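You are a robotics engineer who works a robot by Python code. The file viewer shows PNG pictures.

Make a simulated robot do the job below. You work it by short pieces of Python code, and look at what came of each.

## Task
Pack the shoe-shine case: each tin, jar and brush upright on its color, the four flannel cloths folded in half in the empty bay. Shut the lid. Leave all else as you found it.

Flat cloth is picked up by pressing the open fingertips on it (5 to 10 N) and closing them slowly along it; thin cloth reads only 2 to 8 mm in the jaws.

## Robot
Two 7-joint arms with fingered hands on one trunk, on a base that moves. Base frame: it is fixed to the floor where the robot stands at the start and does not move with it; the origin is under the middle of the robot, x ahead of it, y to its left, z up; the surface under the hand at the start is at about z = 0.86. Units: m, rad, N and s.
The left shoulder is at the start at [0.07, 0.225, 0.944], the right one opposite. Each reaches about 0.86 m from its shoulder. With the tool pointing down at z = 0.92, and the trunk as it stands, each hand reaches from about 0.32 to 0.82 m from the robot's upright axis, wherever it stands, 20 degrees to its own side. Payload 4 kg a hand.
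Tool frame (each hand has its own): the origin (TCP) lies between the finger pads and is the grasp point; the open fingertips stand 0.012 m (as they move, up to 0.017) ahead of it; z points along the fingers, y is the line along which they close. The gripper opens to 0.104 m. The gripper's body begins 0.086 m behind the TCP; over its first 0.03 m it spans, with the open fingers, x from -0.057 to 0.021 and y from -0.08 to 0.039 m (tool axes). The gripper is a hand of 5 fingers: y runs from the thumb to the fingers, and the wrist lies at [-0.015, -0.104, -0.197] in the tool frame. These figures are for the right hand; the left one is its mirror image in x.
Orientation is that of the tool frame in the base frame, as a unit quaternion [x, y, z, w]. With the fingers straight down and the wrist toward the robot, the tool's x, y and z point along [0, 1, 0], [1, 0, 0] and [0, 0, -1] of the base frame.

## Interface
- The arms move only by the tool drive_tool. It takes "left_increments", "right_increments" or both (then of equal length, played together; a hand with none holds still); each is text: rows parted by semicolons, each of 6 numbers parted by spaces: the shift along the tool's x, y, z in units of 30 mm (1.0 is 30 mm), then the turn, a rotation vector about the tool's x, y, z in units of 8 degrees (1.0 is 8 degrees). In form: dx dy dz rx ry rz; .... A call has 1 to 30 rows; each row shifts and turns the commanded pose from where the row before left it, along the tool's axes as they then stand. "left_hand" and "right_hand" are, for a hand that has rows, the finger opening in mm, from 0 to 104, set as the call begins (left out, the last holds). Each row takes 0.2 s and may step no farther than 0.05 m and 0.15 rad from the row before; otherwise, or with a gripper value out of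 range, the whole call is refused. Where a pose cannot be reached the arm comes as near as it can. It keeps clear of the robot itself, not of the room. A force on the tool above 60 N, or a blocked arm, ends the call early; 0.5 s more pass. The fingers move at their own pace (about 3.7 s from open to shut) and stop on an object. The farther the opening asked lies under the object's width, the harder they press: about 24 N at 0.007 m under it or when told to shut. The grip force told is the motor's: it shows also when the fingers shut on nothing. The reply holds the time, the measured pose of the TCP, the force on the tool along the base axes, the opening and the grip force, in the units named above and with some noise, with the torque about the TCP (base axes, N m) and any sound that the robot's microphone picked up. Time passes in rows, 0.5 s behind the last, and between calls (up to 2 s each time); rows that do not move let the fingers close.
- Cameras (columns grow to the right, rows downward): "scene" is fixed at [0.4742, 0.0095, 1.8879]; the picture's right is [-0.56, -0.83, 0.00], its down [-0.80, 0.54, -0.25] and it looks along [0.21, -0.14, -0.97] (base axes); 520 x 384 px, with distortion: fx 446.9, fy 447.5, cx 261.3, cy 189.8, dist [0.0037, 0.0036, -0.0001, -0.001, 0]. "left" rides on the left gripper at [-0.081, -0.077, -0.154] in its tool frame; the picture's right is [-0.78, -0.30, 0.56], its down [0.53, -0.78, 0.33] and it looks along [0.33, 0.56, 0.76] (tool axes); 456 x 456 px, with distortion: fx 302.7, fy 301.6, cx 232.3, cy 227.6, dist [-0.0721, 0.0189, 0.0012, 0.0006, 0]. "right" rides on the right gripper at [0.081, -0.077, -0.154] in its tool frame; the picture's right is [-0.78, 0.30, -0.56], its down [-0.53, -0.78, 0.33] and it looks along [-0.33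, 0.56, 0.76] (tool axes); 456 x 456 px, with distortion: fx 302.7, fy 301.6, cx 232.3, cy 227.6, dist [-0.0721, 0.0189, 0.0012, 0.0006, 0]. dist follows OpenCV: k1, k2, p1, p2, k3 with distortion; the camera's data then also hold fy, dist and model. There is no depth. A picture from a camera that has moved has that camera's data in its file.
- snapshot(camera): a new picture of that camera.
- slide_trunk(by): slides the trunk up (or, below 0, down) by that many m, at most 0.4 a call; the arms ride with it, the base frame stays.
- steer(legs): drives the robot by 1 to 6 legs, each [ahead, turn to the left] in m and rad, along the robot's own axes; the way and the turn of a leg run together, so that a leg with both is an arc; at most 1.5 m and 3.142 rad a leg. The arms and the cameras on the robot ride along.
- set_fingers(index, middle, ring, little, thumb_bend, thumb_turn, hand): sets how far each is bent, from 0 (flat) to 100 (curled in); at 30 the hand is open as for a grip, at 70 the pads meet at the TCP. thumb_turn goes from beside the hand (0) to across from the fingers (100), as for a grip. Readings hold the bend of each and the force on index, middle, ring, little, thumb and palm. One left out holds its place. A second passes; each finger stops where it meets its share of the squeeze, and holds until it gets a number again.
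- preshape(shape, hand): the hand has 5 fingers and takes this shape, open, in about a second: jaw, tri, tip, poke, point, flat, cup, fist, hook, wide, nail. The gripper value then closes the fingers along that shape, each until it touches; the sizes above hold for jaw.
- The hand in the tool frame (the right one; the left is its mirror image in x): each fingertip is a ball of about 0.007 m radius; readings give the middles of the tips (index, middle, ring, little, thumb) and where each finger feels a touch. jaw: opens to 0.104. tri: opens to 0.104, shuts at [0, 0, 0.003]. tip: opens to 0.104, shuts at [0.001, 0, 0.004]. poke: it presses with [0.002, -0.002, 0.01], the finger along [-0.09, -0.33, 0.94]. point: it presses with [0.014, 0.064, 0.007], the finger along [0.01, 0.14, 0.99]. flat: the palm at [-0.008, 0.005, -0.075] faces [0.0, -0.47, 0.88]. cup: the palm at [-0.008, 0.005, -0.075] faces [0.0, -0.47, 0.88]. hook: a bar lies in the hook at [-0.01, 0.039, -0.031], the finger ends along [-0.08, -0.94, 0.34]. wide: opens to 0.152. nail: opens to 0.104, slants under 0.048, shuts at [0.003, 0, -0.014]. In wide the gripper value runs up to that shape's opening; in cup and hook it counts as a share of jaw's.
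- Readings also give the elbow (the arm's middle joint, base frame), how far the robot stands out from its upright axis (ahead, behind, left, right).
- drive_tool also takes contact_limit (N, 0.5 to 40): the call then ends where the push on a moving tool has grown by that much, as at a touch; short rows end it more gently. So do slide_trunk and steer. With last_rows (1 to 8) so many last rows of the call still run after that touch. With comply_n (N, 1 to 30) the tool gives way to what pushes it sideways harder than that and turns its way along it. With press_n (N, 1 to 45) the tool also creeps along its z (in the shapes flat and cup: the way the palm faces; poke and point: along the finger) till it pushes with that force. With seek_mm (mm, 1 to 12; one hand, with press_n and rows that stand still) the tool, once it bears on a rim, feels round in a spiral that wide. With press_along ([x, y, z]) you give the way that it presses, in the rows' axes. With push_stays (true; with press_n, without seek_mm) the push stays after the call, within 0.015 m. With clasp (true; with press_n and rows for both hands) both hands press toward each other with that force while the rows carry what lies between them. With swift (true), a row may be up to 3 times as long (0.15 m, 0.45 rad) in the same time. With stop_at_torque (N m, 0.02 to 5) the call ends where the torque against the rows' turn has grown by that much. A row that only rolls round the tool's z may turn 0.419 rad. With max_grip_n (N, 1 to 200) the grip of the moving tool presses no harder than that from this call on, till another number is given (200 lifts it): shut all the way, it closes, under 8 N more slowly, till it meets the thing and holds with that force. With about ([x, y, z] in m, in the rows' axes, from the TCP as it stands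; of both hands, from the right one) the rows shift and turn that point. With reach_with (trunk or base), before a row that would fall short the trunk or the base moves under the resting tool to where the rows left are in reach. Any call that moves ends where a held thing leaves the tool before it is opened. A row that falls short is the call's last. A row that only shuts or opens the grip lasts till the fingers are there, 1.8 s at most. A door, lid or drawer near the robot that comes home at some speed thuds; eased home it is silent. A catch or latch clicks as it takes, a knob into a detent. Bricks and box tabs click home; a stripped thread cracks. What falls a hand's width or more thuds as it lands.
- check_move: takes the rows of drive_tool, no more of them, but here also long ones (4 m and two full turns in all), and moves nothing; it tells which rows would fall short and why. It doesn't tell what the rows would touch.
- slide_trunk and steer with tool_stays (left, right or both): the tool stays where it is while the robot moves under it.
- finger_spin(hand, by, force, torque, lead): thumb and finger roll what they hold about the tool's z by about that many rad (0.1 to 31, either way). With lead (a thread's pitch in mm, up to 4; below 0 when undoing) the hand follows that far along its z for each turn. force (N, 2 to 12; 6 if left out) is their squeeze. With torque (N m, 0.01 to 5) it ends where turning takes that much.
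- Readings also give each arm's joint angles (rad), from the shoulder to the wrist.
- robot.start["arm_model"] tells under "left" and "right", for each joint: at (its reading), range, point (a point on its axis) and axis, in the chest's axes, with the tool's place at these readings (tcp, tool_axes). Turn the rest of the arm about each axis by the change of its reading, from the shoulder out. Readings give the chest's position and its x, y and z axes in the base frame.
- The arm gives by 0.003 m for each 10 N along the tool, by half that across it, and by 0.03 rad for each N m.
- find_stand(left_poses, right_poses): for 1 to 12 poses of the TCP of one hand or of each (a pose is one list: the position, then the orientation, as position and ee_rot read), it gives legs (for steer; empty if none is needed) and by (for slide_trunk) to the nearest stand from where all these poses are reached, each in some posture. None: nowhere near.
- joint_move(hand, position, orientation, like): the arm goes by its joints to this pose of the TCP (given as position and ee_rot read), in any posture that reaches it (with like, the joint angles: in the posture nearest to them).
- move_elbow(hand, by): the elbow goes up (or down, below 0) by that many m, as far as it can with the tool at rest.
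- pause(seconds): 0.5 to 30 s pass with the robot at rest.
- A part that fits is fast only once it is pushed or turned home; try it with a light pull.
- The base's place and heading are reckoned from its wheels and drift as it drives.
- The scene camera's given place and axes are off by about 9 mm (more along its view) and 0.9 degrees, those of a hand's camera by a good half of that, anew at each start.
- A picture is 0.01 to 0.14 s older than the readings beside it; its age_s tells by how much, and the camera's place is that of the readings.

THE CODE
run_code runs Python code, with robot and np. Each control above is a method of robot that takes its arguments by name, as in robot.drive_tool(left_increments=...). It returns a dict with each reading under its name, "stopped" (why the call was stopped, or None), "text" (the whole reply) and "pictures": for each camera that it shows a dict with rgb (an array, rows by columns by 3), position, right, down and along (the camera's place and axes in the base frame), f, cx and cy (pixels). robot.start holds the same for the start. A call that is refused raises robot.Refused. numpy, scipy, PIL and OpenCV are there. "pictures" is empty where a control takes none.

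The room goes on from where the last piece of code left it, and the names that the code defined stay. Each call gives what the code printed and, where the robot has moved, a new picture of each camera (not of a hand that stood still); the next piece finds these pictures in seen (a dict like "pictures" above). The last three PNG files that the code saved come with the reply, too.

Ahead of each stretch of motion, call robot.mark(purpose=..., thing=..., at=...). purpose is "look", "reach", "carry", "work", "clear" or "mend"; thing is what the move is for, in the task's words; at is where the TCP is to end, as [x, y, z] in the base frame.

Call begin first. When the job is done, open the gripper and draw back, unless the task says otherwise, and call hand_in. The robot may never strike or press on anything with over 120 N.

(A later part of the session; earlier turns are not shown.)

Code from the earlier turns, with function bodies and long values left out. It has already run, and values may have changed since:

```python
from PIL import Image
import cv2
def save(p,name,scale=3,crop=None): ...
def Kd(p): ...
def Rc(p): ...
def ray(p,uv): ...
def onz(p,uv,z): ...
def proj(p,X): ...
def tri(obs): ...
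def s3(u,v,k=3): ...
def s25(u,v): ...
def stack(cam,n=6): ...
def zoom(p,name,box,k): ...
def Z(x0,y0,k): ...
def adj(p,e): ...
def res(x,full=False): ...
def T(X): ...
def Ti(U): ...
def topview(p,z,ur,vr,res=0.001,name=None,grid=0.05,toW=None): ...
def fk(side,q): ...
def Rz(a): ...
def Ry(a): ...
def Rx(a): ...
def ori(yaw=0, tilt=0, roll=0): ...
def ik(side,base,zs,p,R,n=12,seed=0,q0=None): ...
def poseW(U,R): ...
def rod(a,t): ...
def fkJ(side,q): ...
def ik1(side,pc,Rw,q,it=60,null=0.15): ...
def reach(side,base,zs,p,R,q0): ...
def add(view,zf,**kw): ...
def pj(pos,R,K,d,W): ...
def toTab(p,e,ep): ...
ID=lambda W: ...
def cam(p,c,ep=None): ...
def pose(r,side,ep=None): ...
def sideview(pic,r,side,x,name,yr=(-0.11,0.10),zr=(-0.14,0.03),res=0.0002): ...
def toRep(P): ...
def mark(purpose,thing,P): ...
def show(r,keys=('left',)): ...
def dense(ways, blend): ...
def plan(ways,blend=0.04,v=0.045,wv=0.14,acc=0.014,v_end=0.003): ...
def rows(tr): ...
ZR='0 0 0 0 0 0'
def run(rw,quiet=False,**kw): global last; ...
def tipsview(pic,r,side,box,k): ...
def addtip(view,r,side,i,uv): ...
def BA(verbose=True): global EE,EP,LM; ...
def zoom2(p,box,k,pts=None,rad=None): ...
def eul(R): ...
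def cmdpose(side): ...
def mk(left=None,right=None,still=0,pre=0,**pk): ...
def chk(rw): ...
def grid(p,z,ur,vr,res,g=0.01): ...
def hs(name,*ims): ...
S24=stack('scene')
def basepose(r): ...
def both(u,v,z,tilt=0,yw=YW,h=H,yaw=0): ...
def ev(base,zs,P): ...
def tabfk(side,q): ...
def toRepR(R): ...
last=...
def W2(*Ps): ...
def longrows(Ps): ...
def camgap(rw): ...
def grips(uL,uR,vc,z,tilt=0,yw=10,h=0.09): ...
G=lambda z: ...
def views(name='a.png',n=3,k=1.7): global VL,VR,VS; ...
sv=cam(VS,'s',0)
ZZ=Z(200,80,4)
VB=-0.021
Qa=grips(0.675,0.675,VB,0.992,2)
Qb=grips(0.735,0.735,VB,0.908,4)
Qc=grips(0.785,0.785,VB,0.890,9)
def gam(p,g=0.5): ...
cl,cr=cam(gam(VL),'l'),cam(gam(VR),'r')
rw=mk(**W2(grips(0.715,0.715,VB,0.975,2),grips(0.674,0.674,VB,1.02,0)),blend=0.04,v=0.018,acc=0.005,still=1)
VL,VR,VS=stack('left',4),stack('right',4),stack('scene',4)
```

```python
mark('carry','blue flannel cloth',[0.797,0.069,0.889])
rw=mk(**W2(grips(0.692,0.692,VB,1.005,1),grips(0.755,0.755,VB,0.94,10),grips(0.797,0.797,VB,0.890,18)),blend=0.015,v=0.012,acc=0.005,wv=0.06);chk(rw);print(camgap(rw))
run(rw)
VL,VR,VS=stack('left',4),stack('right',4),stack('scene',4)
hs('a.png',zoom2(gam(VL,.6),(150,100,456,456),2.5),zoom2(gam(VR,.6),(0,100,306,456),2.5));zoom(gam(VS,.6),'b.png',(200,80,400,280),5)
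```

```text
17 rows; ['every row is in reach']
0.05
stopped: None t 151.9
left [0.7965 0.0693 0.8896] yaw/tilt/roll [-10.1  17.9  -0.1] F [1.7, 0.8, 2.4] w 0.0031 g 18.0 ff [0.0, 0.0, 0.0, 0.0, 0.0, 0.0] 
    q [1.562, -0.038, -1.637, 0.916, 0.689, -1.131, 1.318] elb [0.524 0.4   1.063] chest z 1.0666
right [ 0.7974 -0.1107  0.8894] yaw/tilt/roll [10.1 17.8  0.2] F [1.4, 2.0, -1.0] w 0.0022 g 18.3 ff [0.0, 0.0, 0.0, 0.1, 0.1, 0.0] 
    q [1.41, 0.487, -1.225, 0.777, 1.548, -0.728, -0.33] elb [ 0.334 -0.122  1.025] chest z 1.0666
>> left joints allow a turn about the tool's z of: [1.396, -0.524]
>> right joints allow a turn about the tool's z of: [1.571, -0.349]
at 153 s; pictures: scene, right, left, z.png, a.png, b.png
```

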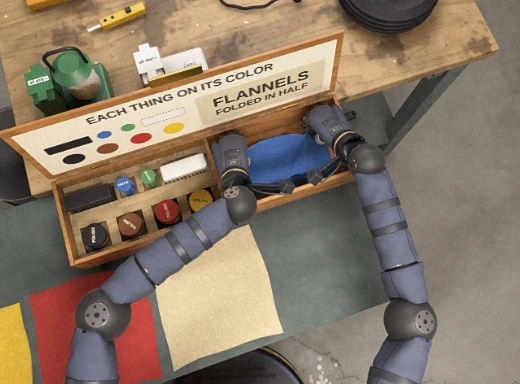

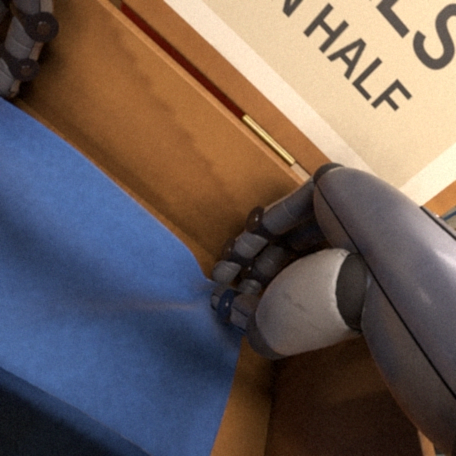

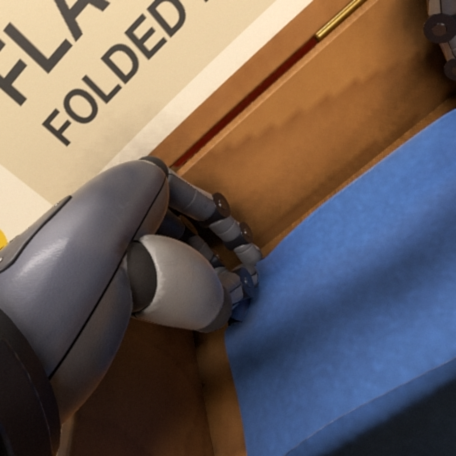

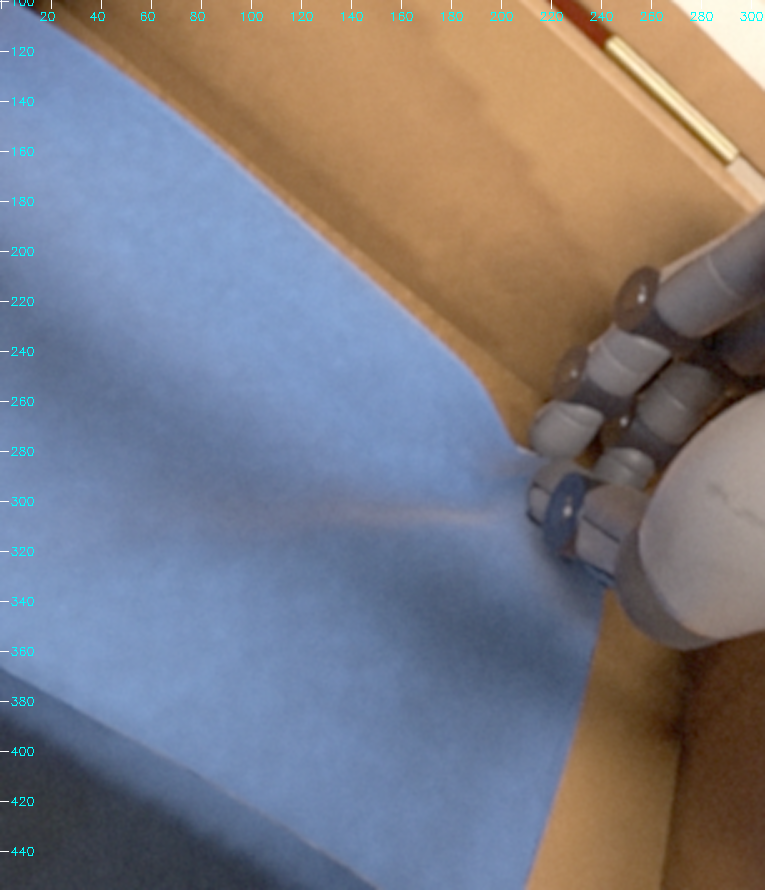

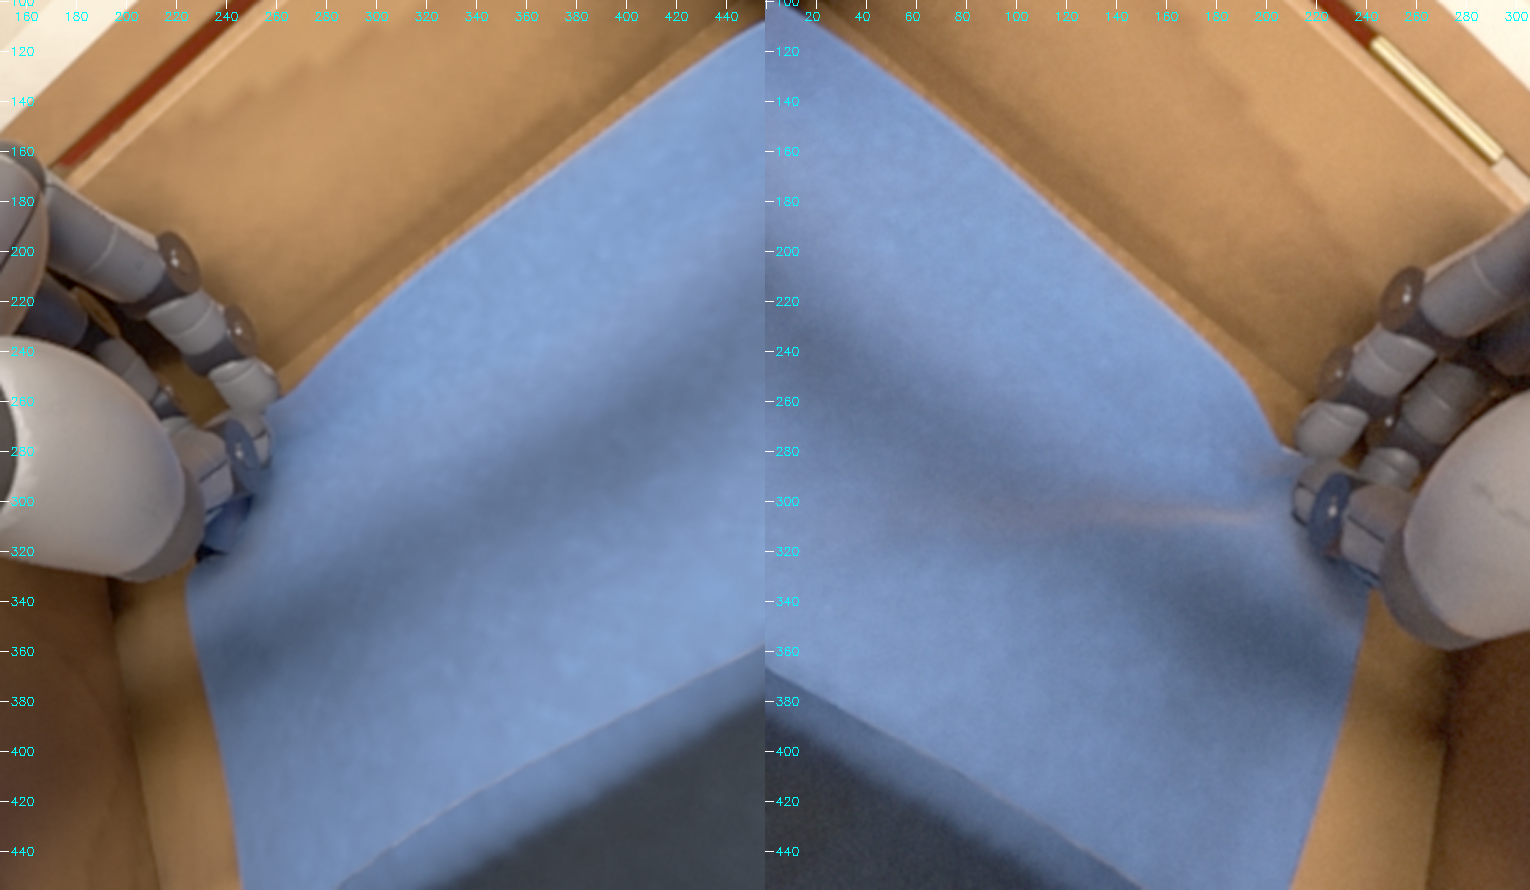

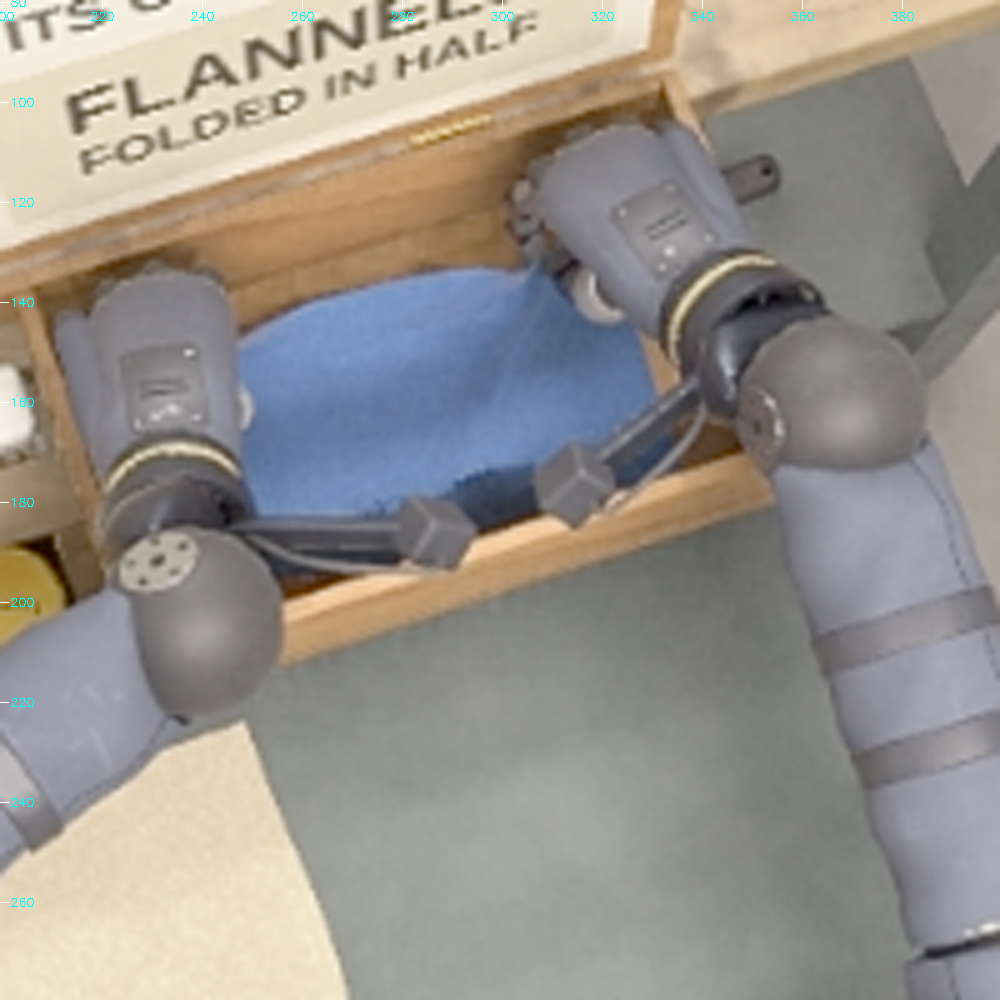

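```python
mark('clear','blue flannel cloth',[0.75,0.069,0.99])
rw0=mk(**W2(grips(0.793,0.793,VB,0.891,18)),v=0.002,still=2);print(len(rw0['left']))
run(rw0,left_hand=18,right_hand=18)
rw=mk(**W2(grips(0.788,0.788,VB,0.925,18),grips(0.745,0.745,VB,1.0,10)),blend=0.02,v=0.02,acc=0.006);chk(rw)
run(rw)
VL,VR,VS=stack('left',4),stack('right',4),stack('scene',4)
hs('a.png',zoom2(gam(VL,.6),(150,100,456,456),2.5),zoom2(gam(VR,.6),(0,100,306,456),2.5))
def bayview(z=0.873,name='b.png'):
    ims=[grid(cam(gam(V,.55),c,ep),z,(0.64,0.85),(-0.19,0.15),0.00045,0.02) for V,c,ep in ((VL,'l',None),(VR,'r',None),(VS,'s',0))]
    ims.append(np.zeros_like(ims[0]));Image.fromarray(np.vstack([np.hstack(ims[:2]),np.hstack(ims[2:])])).save(name)
bayview()
```

```text
5
stopped: None t 154.2
left [0.7899 0.0683 0.8907] yaw/tilt/roll [-10.2  18.3  -0.2] F [-4.3, 0.7, 0.5] w 0.0192 g 0.0 ff [0.0, 4.7, 0.0, 0.0, 0.1, 0.1] 
    q [1.564, -0.031, -1.641, 0.949, 0.681, -1.147, 1.339] elb [0.526 0.402 1.063] chest z 1.0666
right [ 0.7913 -0.1117  0.8907] yaw/tilt/roll [10.  18.2  0. ] F [0.0, 2.2, -1.0] w 0.0192 g 0.1 ff [0.0, 2.9, 0.1, 0.0, 0.0, 0.0] 
    q [1.403, 0.515, -1.23, 0.826, 1.531, -0.721, -0.295] elb [ 0.327 -0.129  1.024] chest z 1.0666
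>> left_touch: [-, [0.0101, 0.0537, -0.0292], -, -, -]
>> right_touch: [-, [-0.0106, 0.0538, -0.0293], -, -, -]
>> left joints allow a turn about the tool's z of: [1.396, -0.524]
>> right joints allow a turn about the tool's z of: [1.745, -0.349]
9 rows; ['every row is in reach']
stopped: None t 156.4
left [0.7445 0.0687 0.9995] yaw/tilt/roll [-10.1  10.    0. ] F [1.0, -0.3, 0.6] w 0.0185 g 0.0 ff [0.0, 0.0, 0.0, 0.0, 0.1, 0.0] 
    q [1.751, -0.045, -1.496, 0.972, 0.935, -1.379, 1.164] elb [0.518 0.4   1.126] chest z 1.0649
right [ 0.7455 -0.111   1.0001] yaw/tilt/roll [ 9.8 10.  -0.1] F [2.9, -0.2, -2.3] w 0.0185 g 0.1 ff [0.1, 0.1, 0.0, 0.0, 0.0, 0.0] 
    q [1.637, 0.581, -1.283, 0.942, 1.52, -1.051, -0.131] elb [ 0.315 -0.144  1.09 ] chest z 1.0649
>> left joints allow a turn about the tool's z of: [1.396, -0.524]
>> right joints allow a turn about the tool's z of: [1.745, -0.524]
at 156 s; pictures: scene, right, left, z.png, a.png, b.png
```

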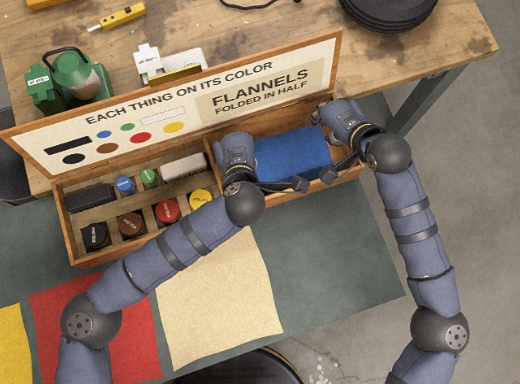

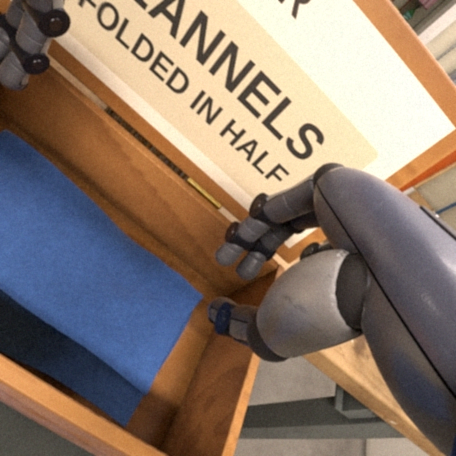

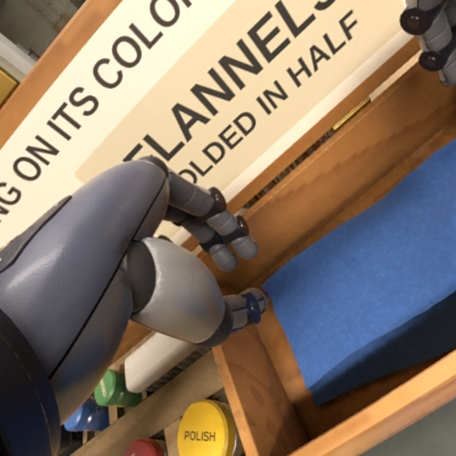

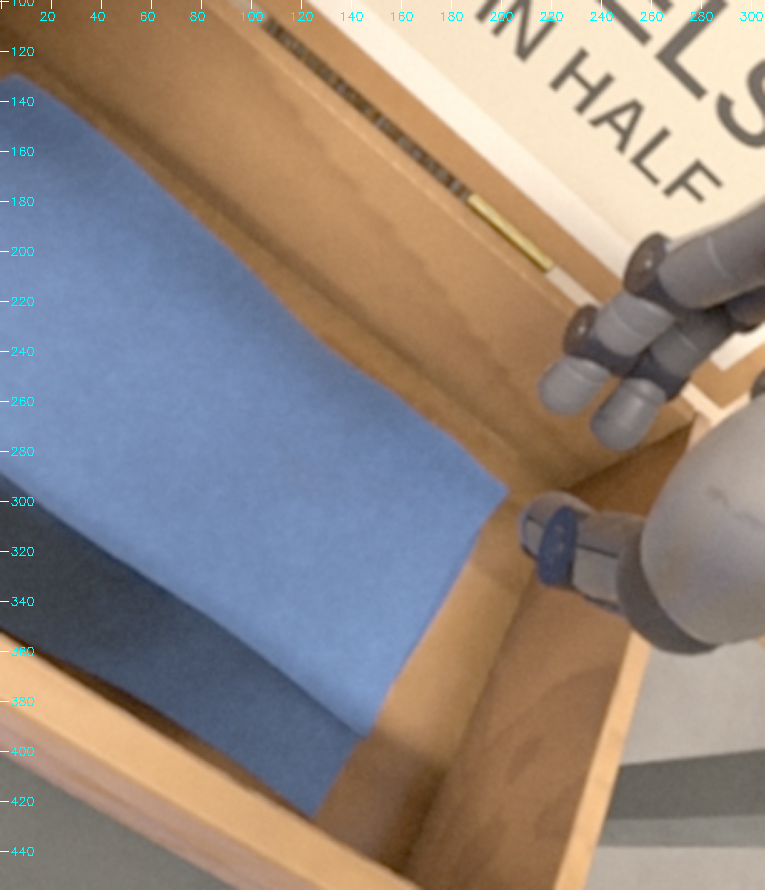

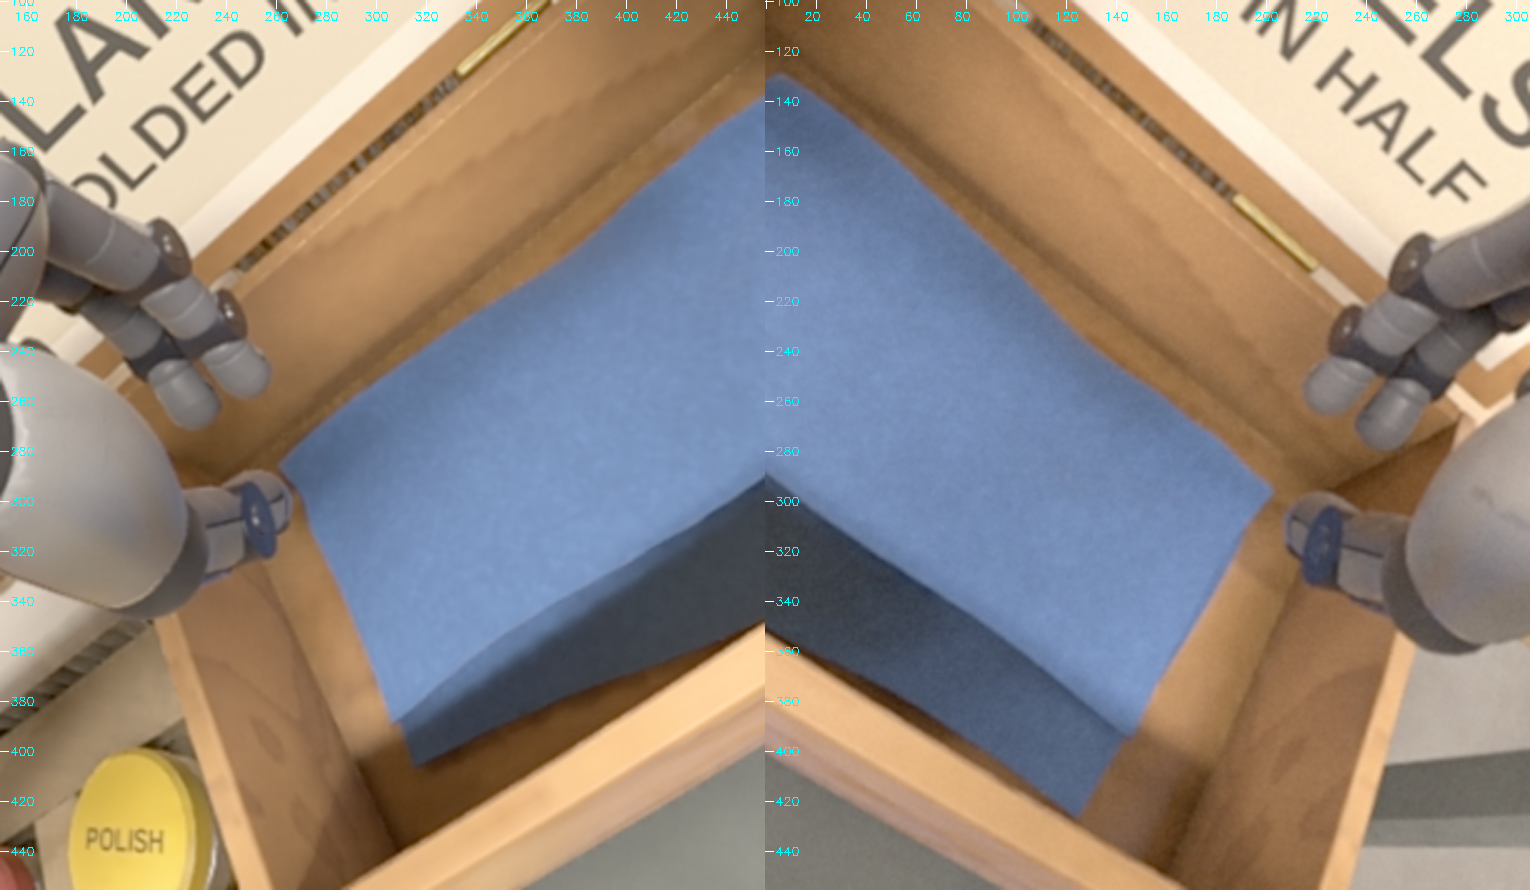

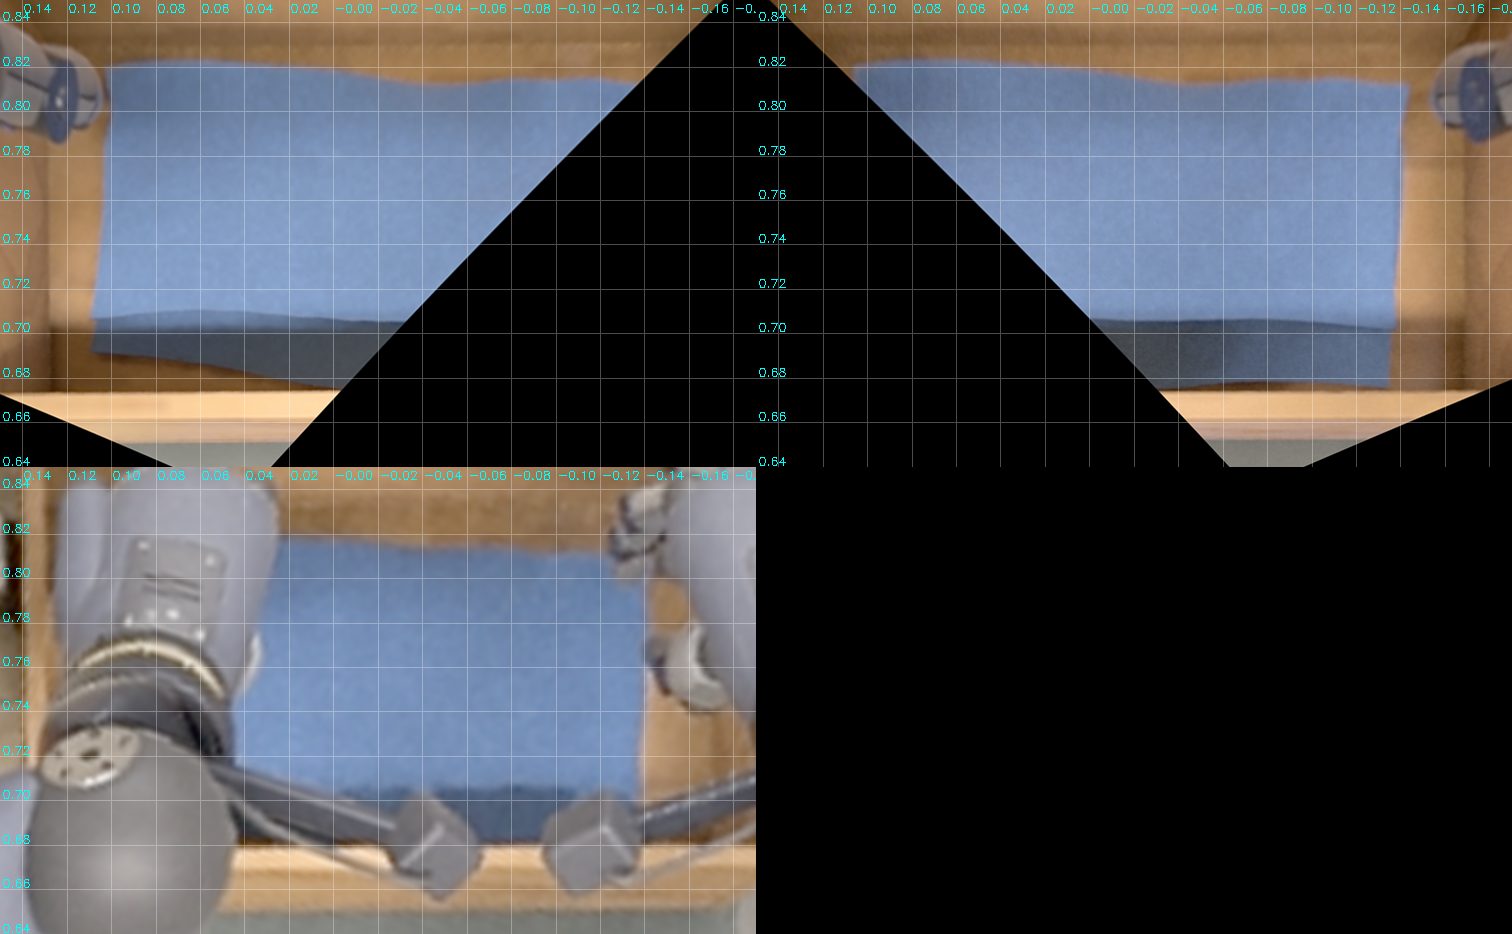

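```python
def shift(a,b,box):
    x0,y0,x1,y1=box;A=np.asarray(a['rgb'],np.float32).mean(2)[y0:y1,x0:x1];Bq=np.asarray(b['rgb'],np.float32).mean(2)[y0:y1,x0:x1]
    M=np.eye(2,3,dtype=np.float32)
    try: cc,M=cv2.findTransformECC(A,Bq,M,cv2.MOTION_TRANSLATION,(3,100,1e-5),None,3);return M[:,2].round(2),round(cc,3)
    except Exception as e: return None
for nm,box in {'lid right':(290,35,345,75),'lid left':(20,130,110,170),'tins':(110,200,180,240),'bench':(80,0,150,30)}.items(): print(nm,shift(S24,VS,box))
hs('a.png',grid(cam(VL,'l'),0.949,(0.63,0.86),(-0.19,0.24),0.0005,0.02),grid(cam(VR,'r'),0.949,(0.63,0.86),(-0.20,0.1),0.0005,0.02))
```

```text
lid right (array([-1.03, -1.63], dtype=float32), 0.996)
lid left (array([-0.32, -0.17], dtype=float32), 0.993)
tins (array([-0.17, -1.08], dtype=float32), 0.732)
bench (array([0.  , 0.01], dtype=float32), 1.0)
at 156 s; pictures: a.png
```

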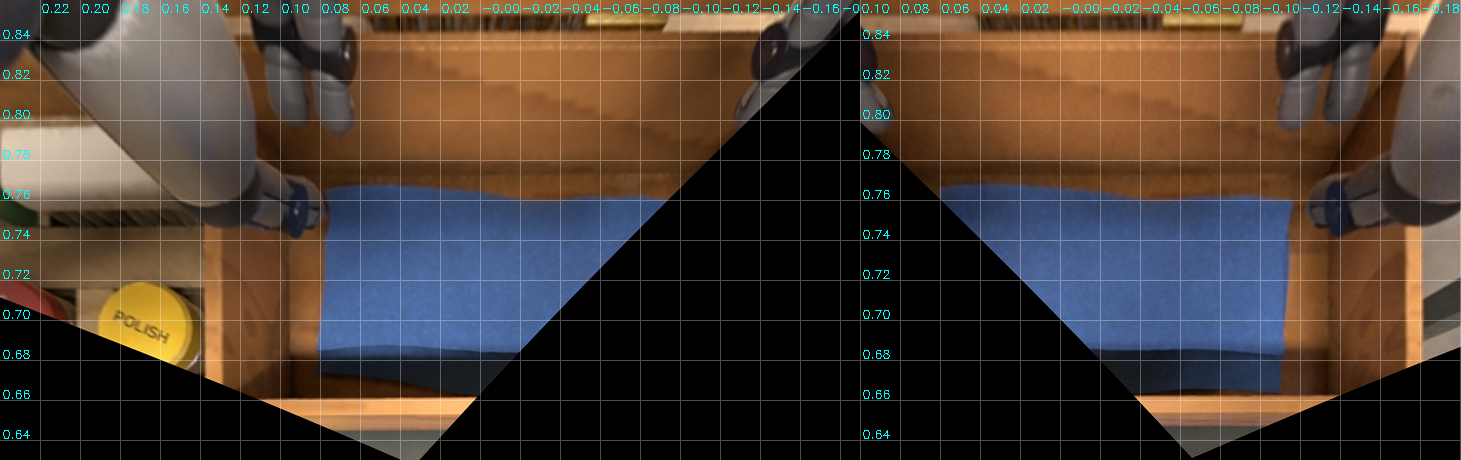

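```python
mark('work','blue flannel cloth',[0.717,0.069,0.883])
rw=mk(**W2(grips(0.739,0.739,VB,0.95,3),grips(0.738,0.738,VB,0.889,0.7)),blend=0.03,v=0.025,acc=0.008);chk(rw)
run(rw,quiet=True)
run({'left':[ZR]*6,'right':[ZR]*6},press_n=4)
```

```text
8 rows; ['every row is in reach']
stopped: None t 160.7
left [0.7374 0.07   0.8839] yaw/tilt/roll [-10.1   0.9   0.1] F [0.7, -0.3, 1.4] w 0.0185 g 0.0 ff [0.0, 0.1, 0.0, 0.1, 0.0, 0.1] 
    q [1.564, -0.065, -1.499, 0.904, 0.925, -1.325, 1.145] elb [0.521 0.392 1.064] chest z 1.065
right [ 0.738  -0.1105  0.8815] yaw/tilt/roll [9.9 1.1 0.2] F [2.1, -0.7, 3.9] w 0.0185 g 0.0 ff [0.0, 0.0, 0.1, 0.0, 0.1, 0.0] 
    q [1.48, 0.536, -1.304, 0.881, 1.473, -1.033, -0.162] elb [ 0.326 -0.135  1.044] chest z 1.065
>> left joints allow a turn about the tool's z of: [1.396, -0.524]
>> right joints allow a turn about the tool's z of: [1.745, -0.349]
at 161 s; pictures: scene, right, left
```

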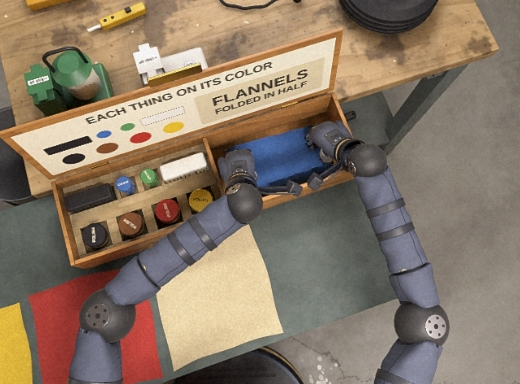

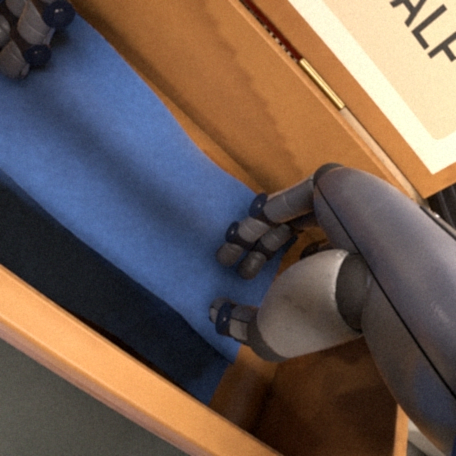

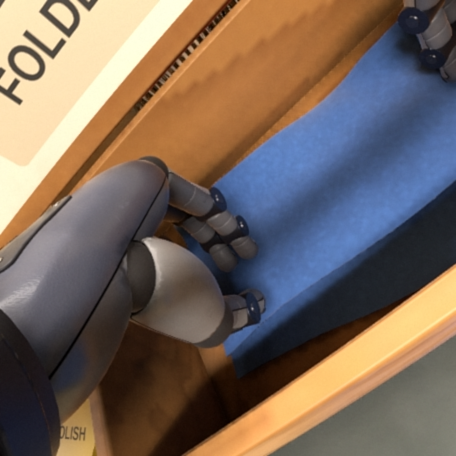

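```python
def shiftrows(side,d,n):
    R=cmdpose(side)[1];return [' '.join('%.4f'%x for x in np.r_[R.T@np.array(d)/n/0.03,0,0,0])]*n
rw={'left':[ZR]*3+shiftrows('left',[-0.019,0,0],7),'right':[ZR]*3+shiftrows('right',[-0.023,0,0],7)}
run(rw,press_n=4)
VL,VR,VS=stack('left',4),stack('right',4),stack('scene',4);bayview(0.871)
```

```text
stopped: None t 163.2
left [0.7178 0.0693 0.8813] yaw/tilt/roll [-10.1   0.9  -0.1] F [3.0, -2.4, 3.9] w 0.0175 g 0.1 ff [0.0, 0.0, 0.1, 0.0, 0.1, 0.1] 
    q [1.557, -0.042, -1.501, 1.005, 0.908, -1.367, 1.211] elb [0.525 0.399 1.062] chest z 1.065
right [ 0.7157 -0.1098  0.8813] yaw/tilt/roll [ 9.9  0.7 -0.1] F [4.1, -1.0, 4.9] w 0.0182 g 0.0 ff [0.0, 0.0, 0.1, 0.0, 0.1, 0.0] 
    q [1.464, 0.621, -1.307, 1.035, 1.445, -1.042, -0.086] elb [ 0.305 -0.154  1.041] chest z 1.065
>> left joints allow a turn about the tool's z of: [1.571, -0.524]
>> right joints allow a turn about the tool's z of: [1.92, -0.698]
at 163 s; pictures: scene, right, left, b.png
```

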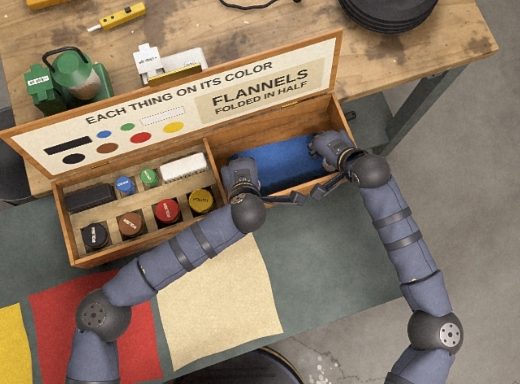

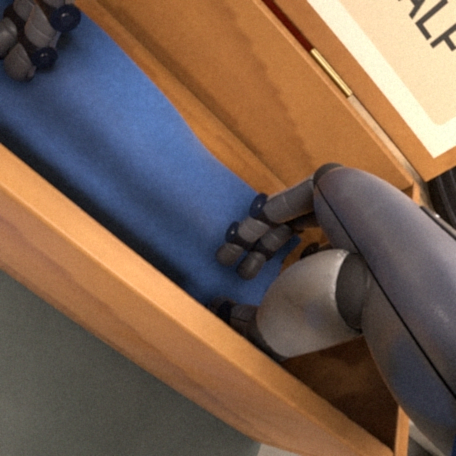

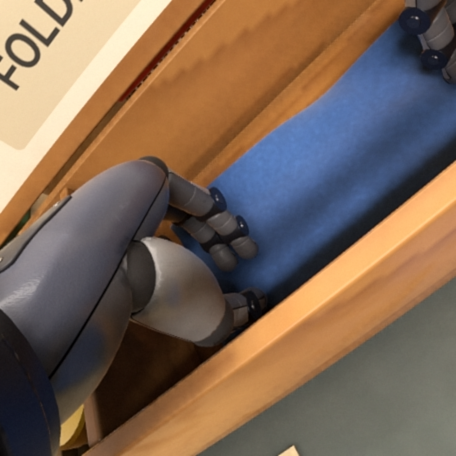

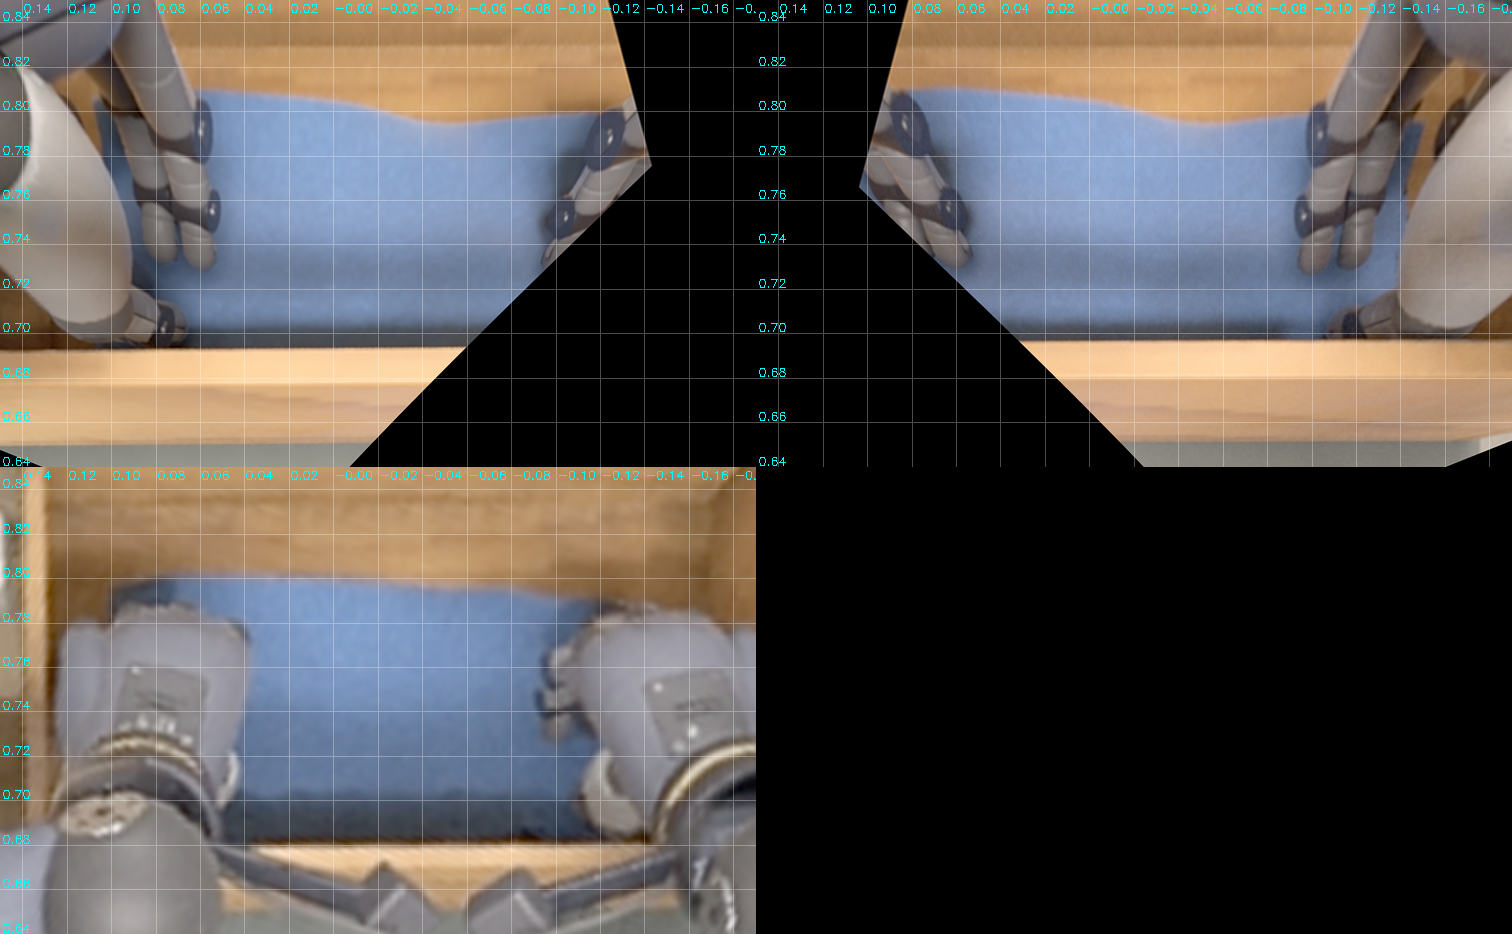

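```python
mark('clear','blue flannel cloth',[0.745,0.069,1.0])
rw=mk(**W2(grips(0.722,0.720,VB,0.91,0),grips(0.745,0.745,VB,1.0,0)),blend=0.02,v=0.025,acc=0.008);chk(rw)
run(rw,quiet=True)
VL,VR,VS=stack('left',4),stack('right',4),stack('scene',4);bayview(0.871)
hs('a.png',zoom2(gam(VL,.5),(200,150,456,456),3),zoom2(gam(VR,.5),(0,150,256,456),3))
```

```text
8 rows; ['every row is in reach']
at 165 s; pictures: scene, right, left, b.png, z.png, a.png
```

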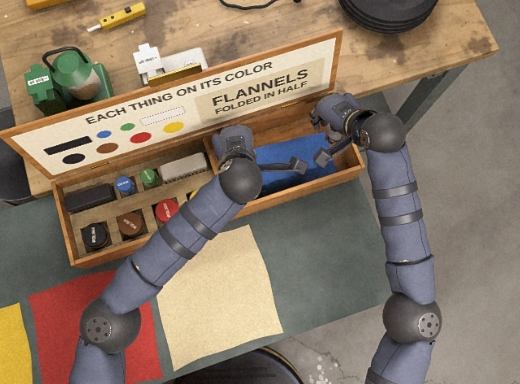

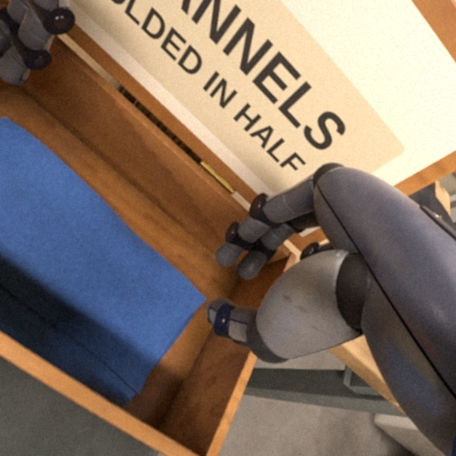

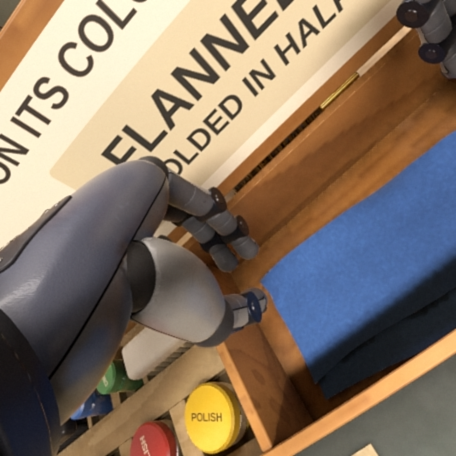

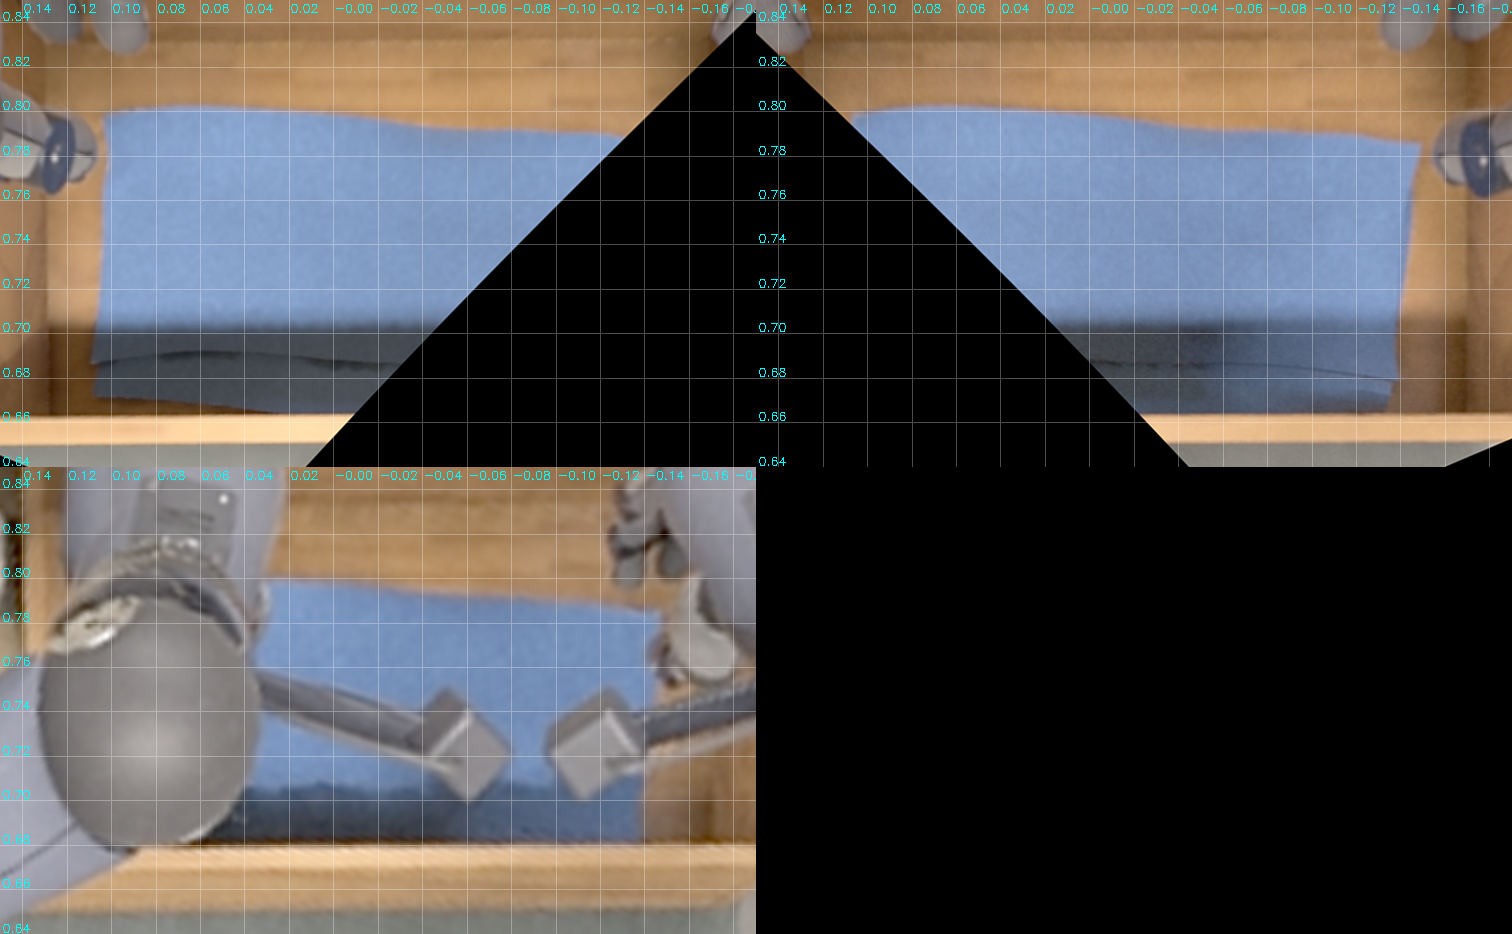

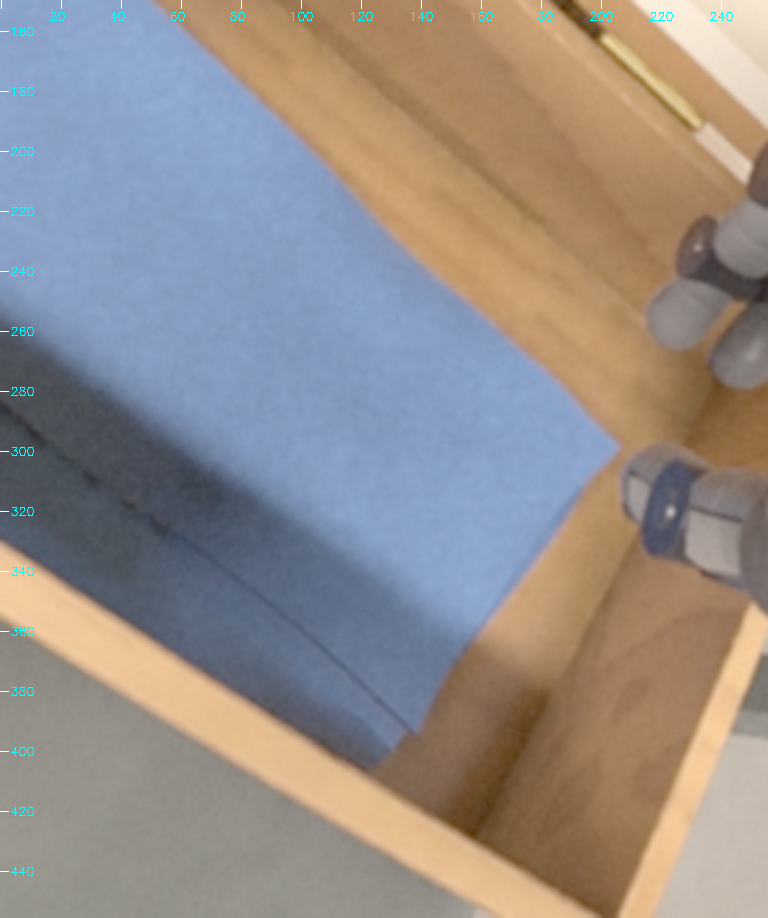

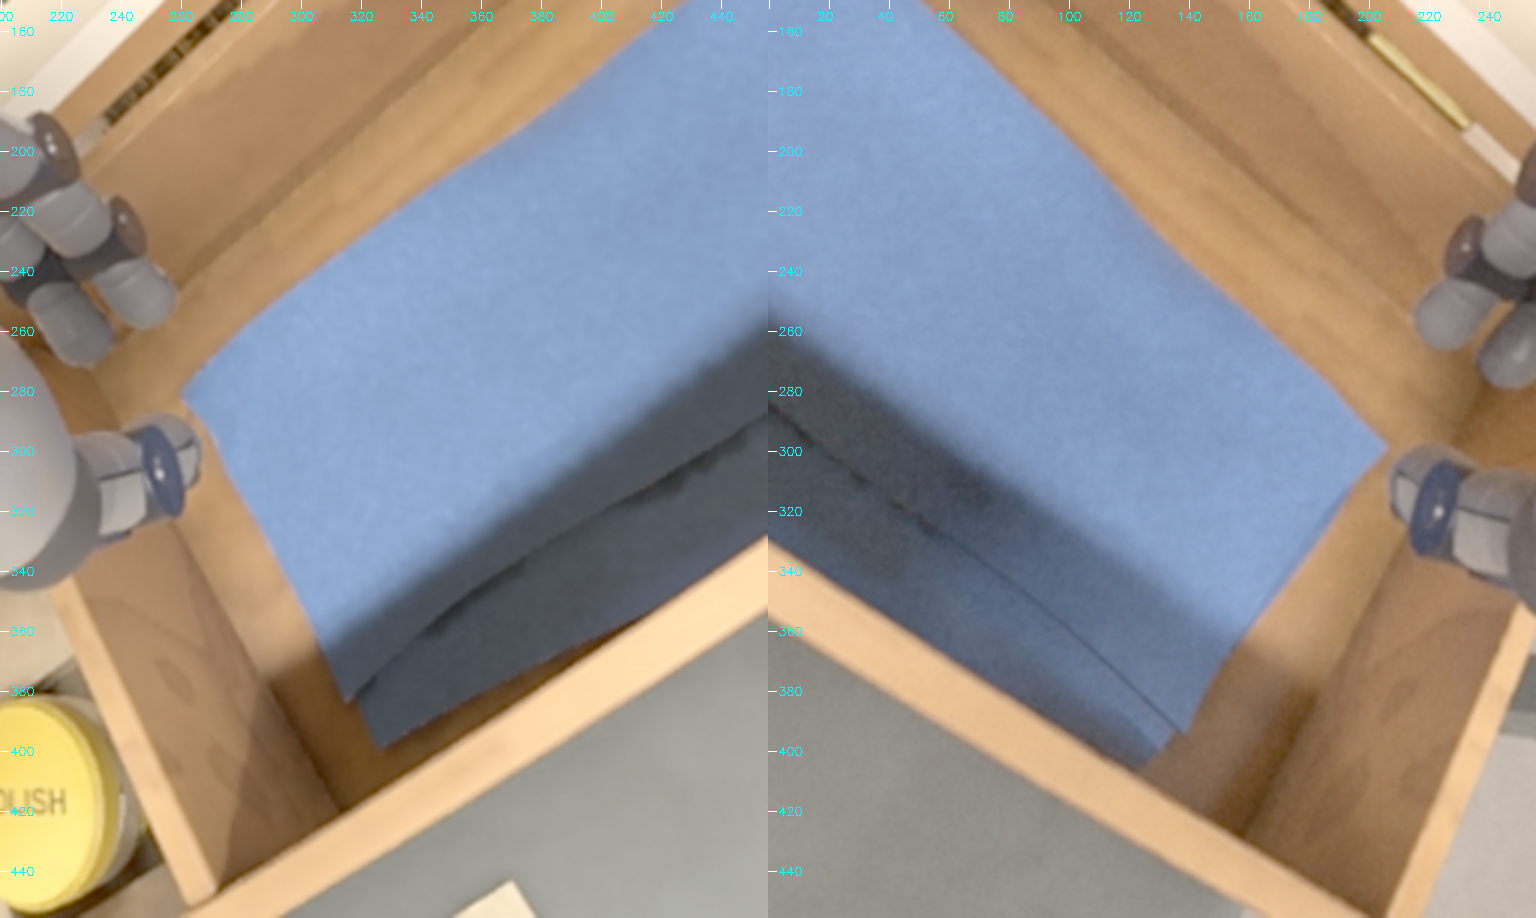

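```python
G=lambda z:grips(0.517,0.515,0.2195,z,0.7)
Qm=grips(0.60,0.60,0.12,1.0)
rw=mk(**W2(Qm,G(0.945),G(0.8745)),blend=[0.08,0.045]);chk(rw);print('cam gap',camgap(rw))
chk(longrows([G(0.87),G(1.0),grips(0.57,0.57,0.1,1.09),grips(0.70,0.70,VB,1.10),grips(0.675,0.675,VB,1.01),grips(0.782,0.782,VB,0.893,18)]))
mark('reach','cream flannel cloth',G(0.872)['left'][0])
run(rw,left_hand=44,right_hand=44)
mark('work','cream flannel cloth',G(0.872)['left'][0])
run({'left':[ZR]*7,'right':[ZR]*7},press_n=7);print(last['left_fingertips'],last['right_fingertips'])
VL0,VR0=stack('left',2),stack('right',2)
```

```text
13 rows; ['every row is in reach']
cam gap 0.051
6 rows; ['every row is in reach']
stopped: None t 168.6
left [0.5161 0.3099 0.8744] yaw/tilt/roll [-10.1   0.8   0.2] F [0.2, 0.9, 1.2] w 0.0432 g 0.0 ff [0.0, 0.0, 0.0, 0.0, 0.0, 0.0] 
    q [1.627, 0.67, -1.6, 2.41, 0.967, -1.723, 1.815] elb [0.533 0.63  1.079] chest z 1.0641
right [0.5147 0.1294 0.875 ] yaw/tilt/roll [10.2  0.6 -0.1] F [0.3, -0.2, 1.0] w 0.0437 g 0.1 ff [0.0, 0.1, 0.1, 0.0, 0.0, 0.0] 
    q [1.487, 0.75, -1.454, 2.211, 1.0, -1.302, 1.04] elb [ 0.272 -0.18   1.045] chest z 1.0641
>> left joints allow a turn about the tool's z of: [4.538, -1.222]
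>> right joints allow a turn about the tool's z of: [2.618, -3.84]
stopped: None t 170.3
left [0.5159 0.3096 0.8721] yaw/tilt/roll [-9.9  0.7 -0. ] F [0.7, -1.4, 6.0] w 0.0442 g 0.0 ff [0.0, 0.0, 0.0, 0.1, 0.0, 0.1] 
    q [1.62, 0.67, -1.604, 2.407, 0.96, -1.719, 1.815] elb [0.533 0.63  1.077] chest z 1.0641
right [0.5149 0.1299 0.8727] yaw/tilt/roll [10.2  0.5 -0.1] F [0.3, -0.6, 8.1] w 0.0434 g 0.1 ff [0.0, 0.0, 0.0, 0.0, 0.0, 0.1] 
    q [1.48, 0.747, -1.456, 2.206, 0.995, -1.299, 1.038] elb [ 0.273 -0.178  1.044] chest z 1.0641
>> left joints allow a turn about the tool's z of: [4.538, -1.222]
>> right joints allow a turn about the tool's z of: [2.618, -3.84]
[[-0.0093, 0.0292, 0.0033], [0.0076, 0.0289, 0.0042], [0.0249, -0.0071, -0.056], [0.036, -0.0079, -0.0623], [0.0001, -0.0302, 0.0025]] [[0.0091, 0.0288, 0.0041], [-0.0086, 0.0285, 0.004], [-0.025, -0.0074, -0.0563], [-0.0361, -0.0079, -0.0621], [0.001, -0.0299, 0.0023]]
at 170 s; pictures: scene, right, left
```

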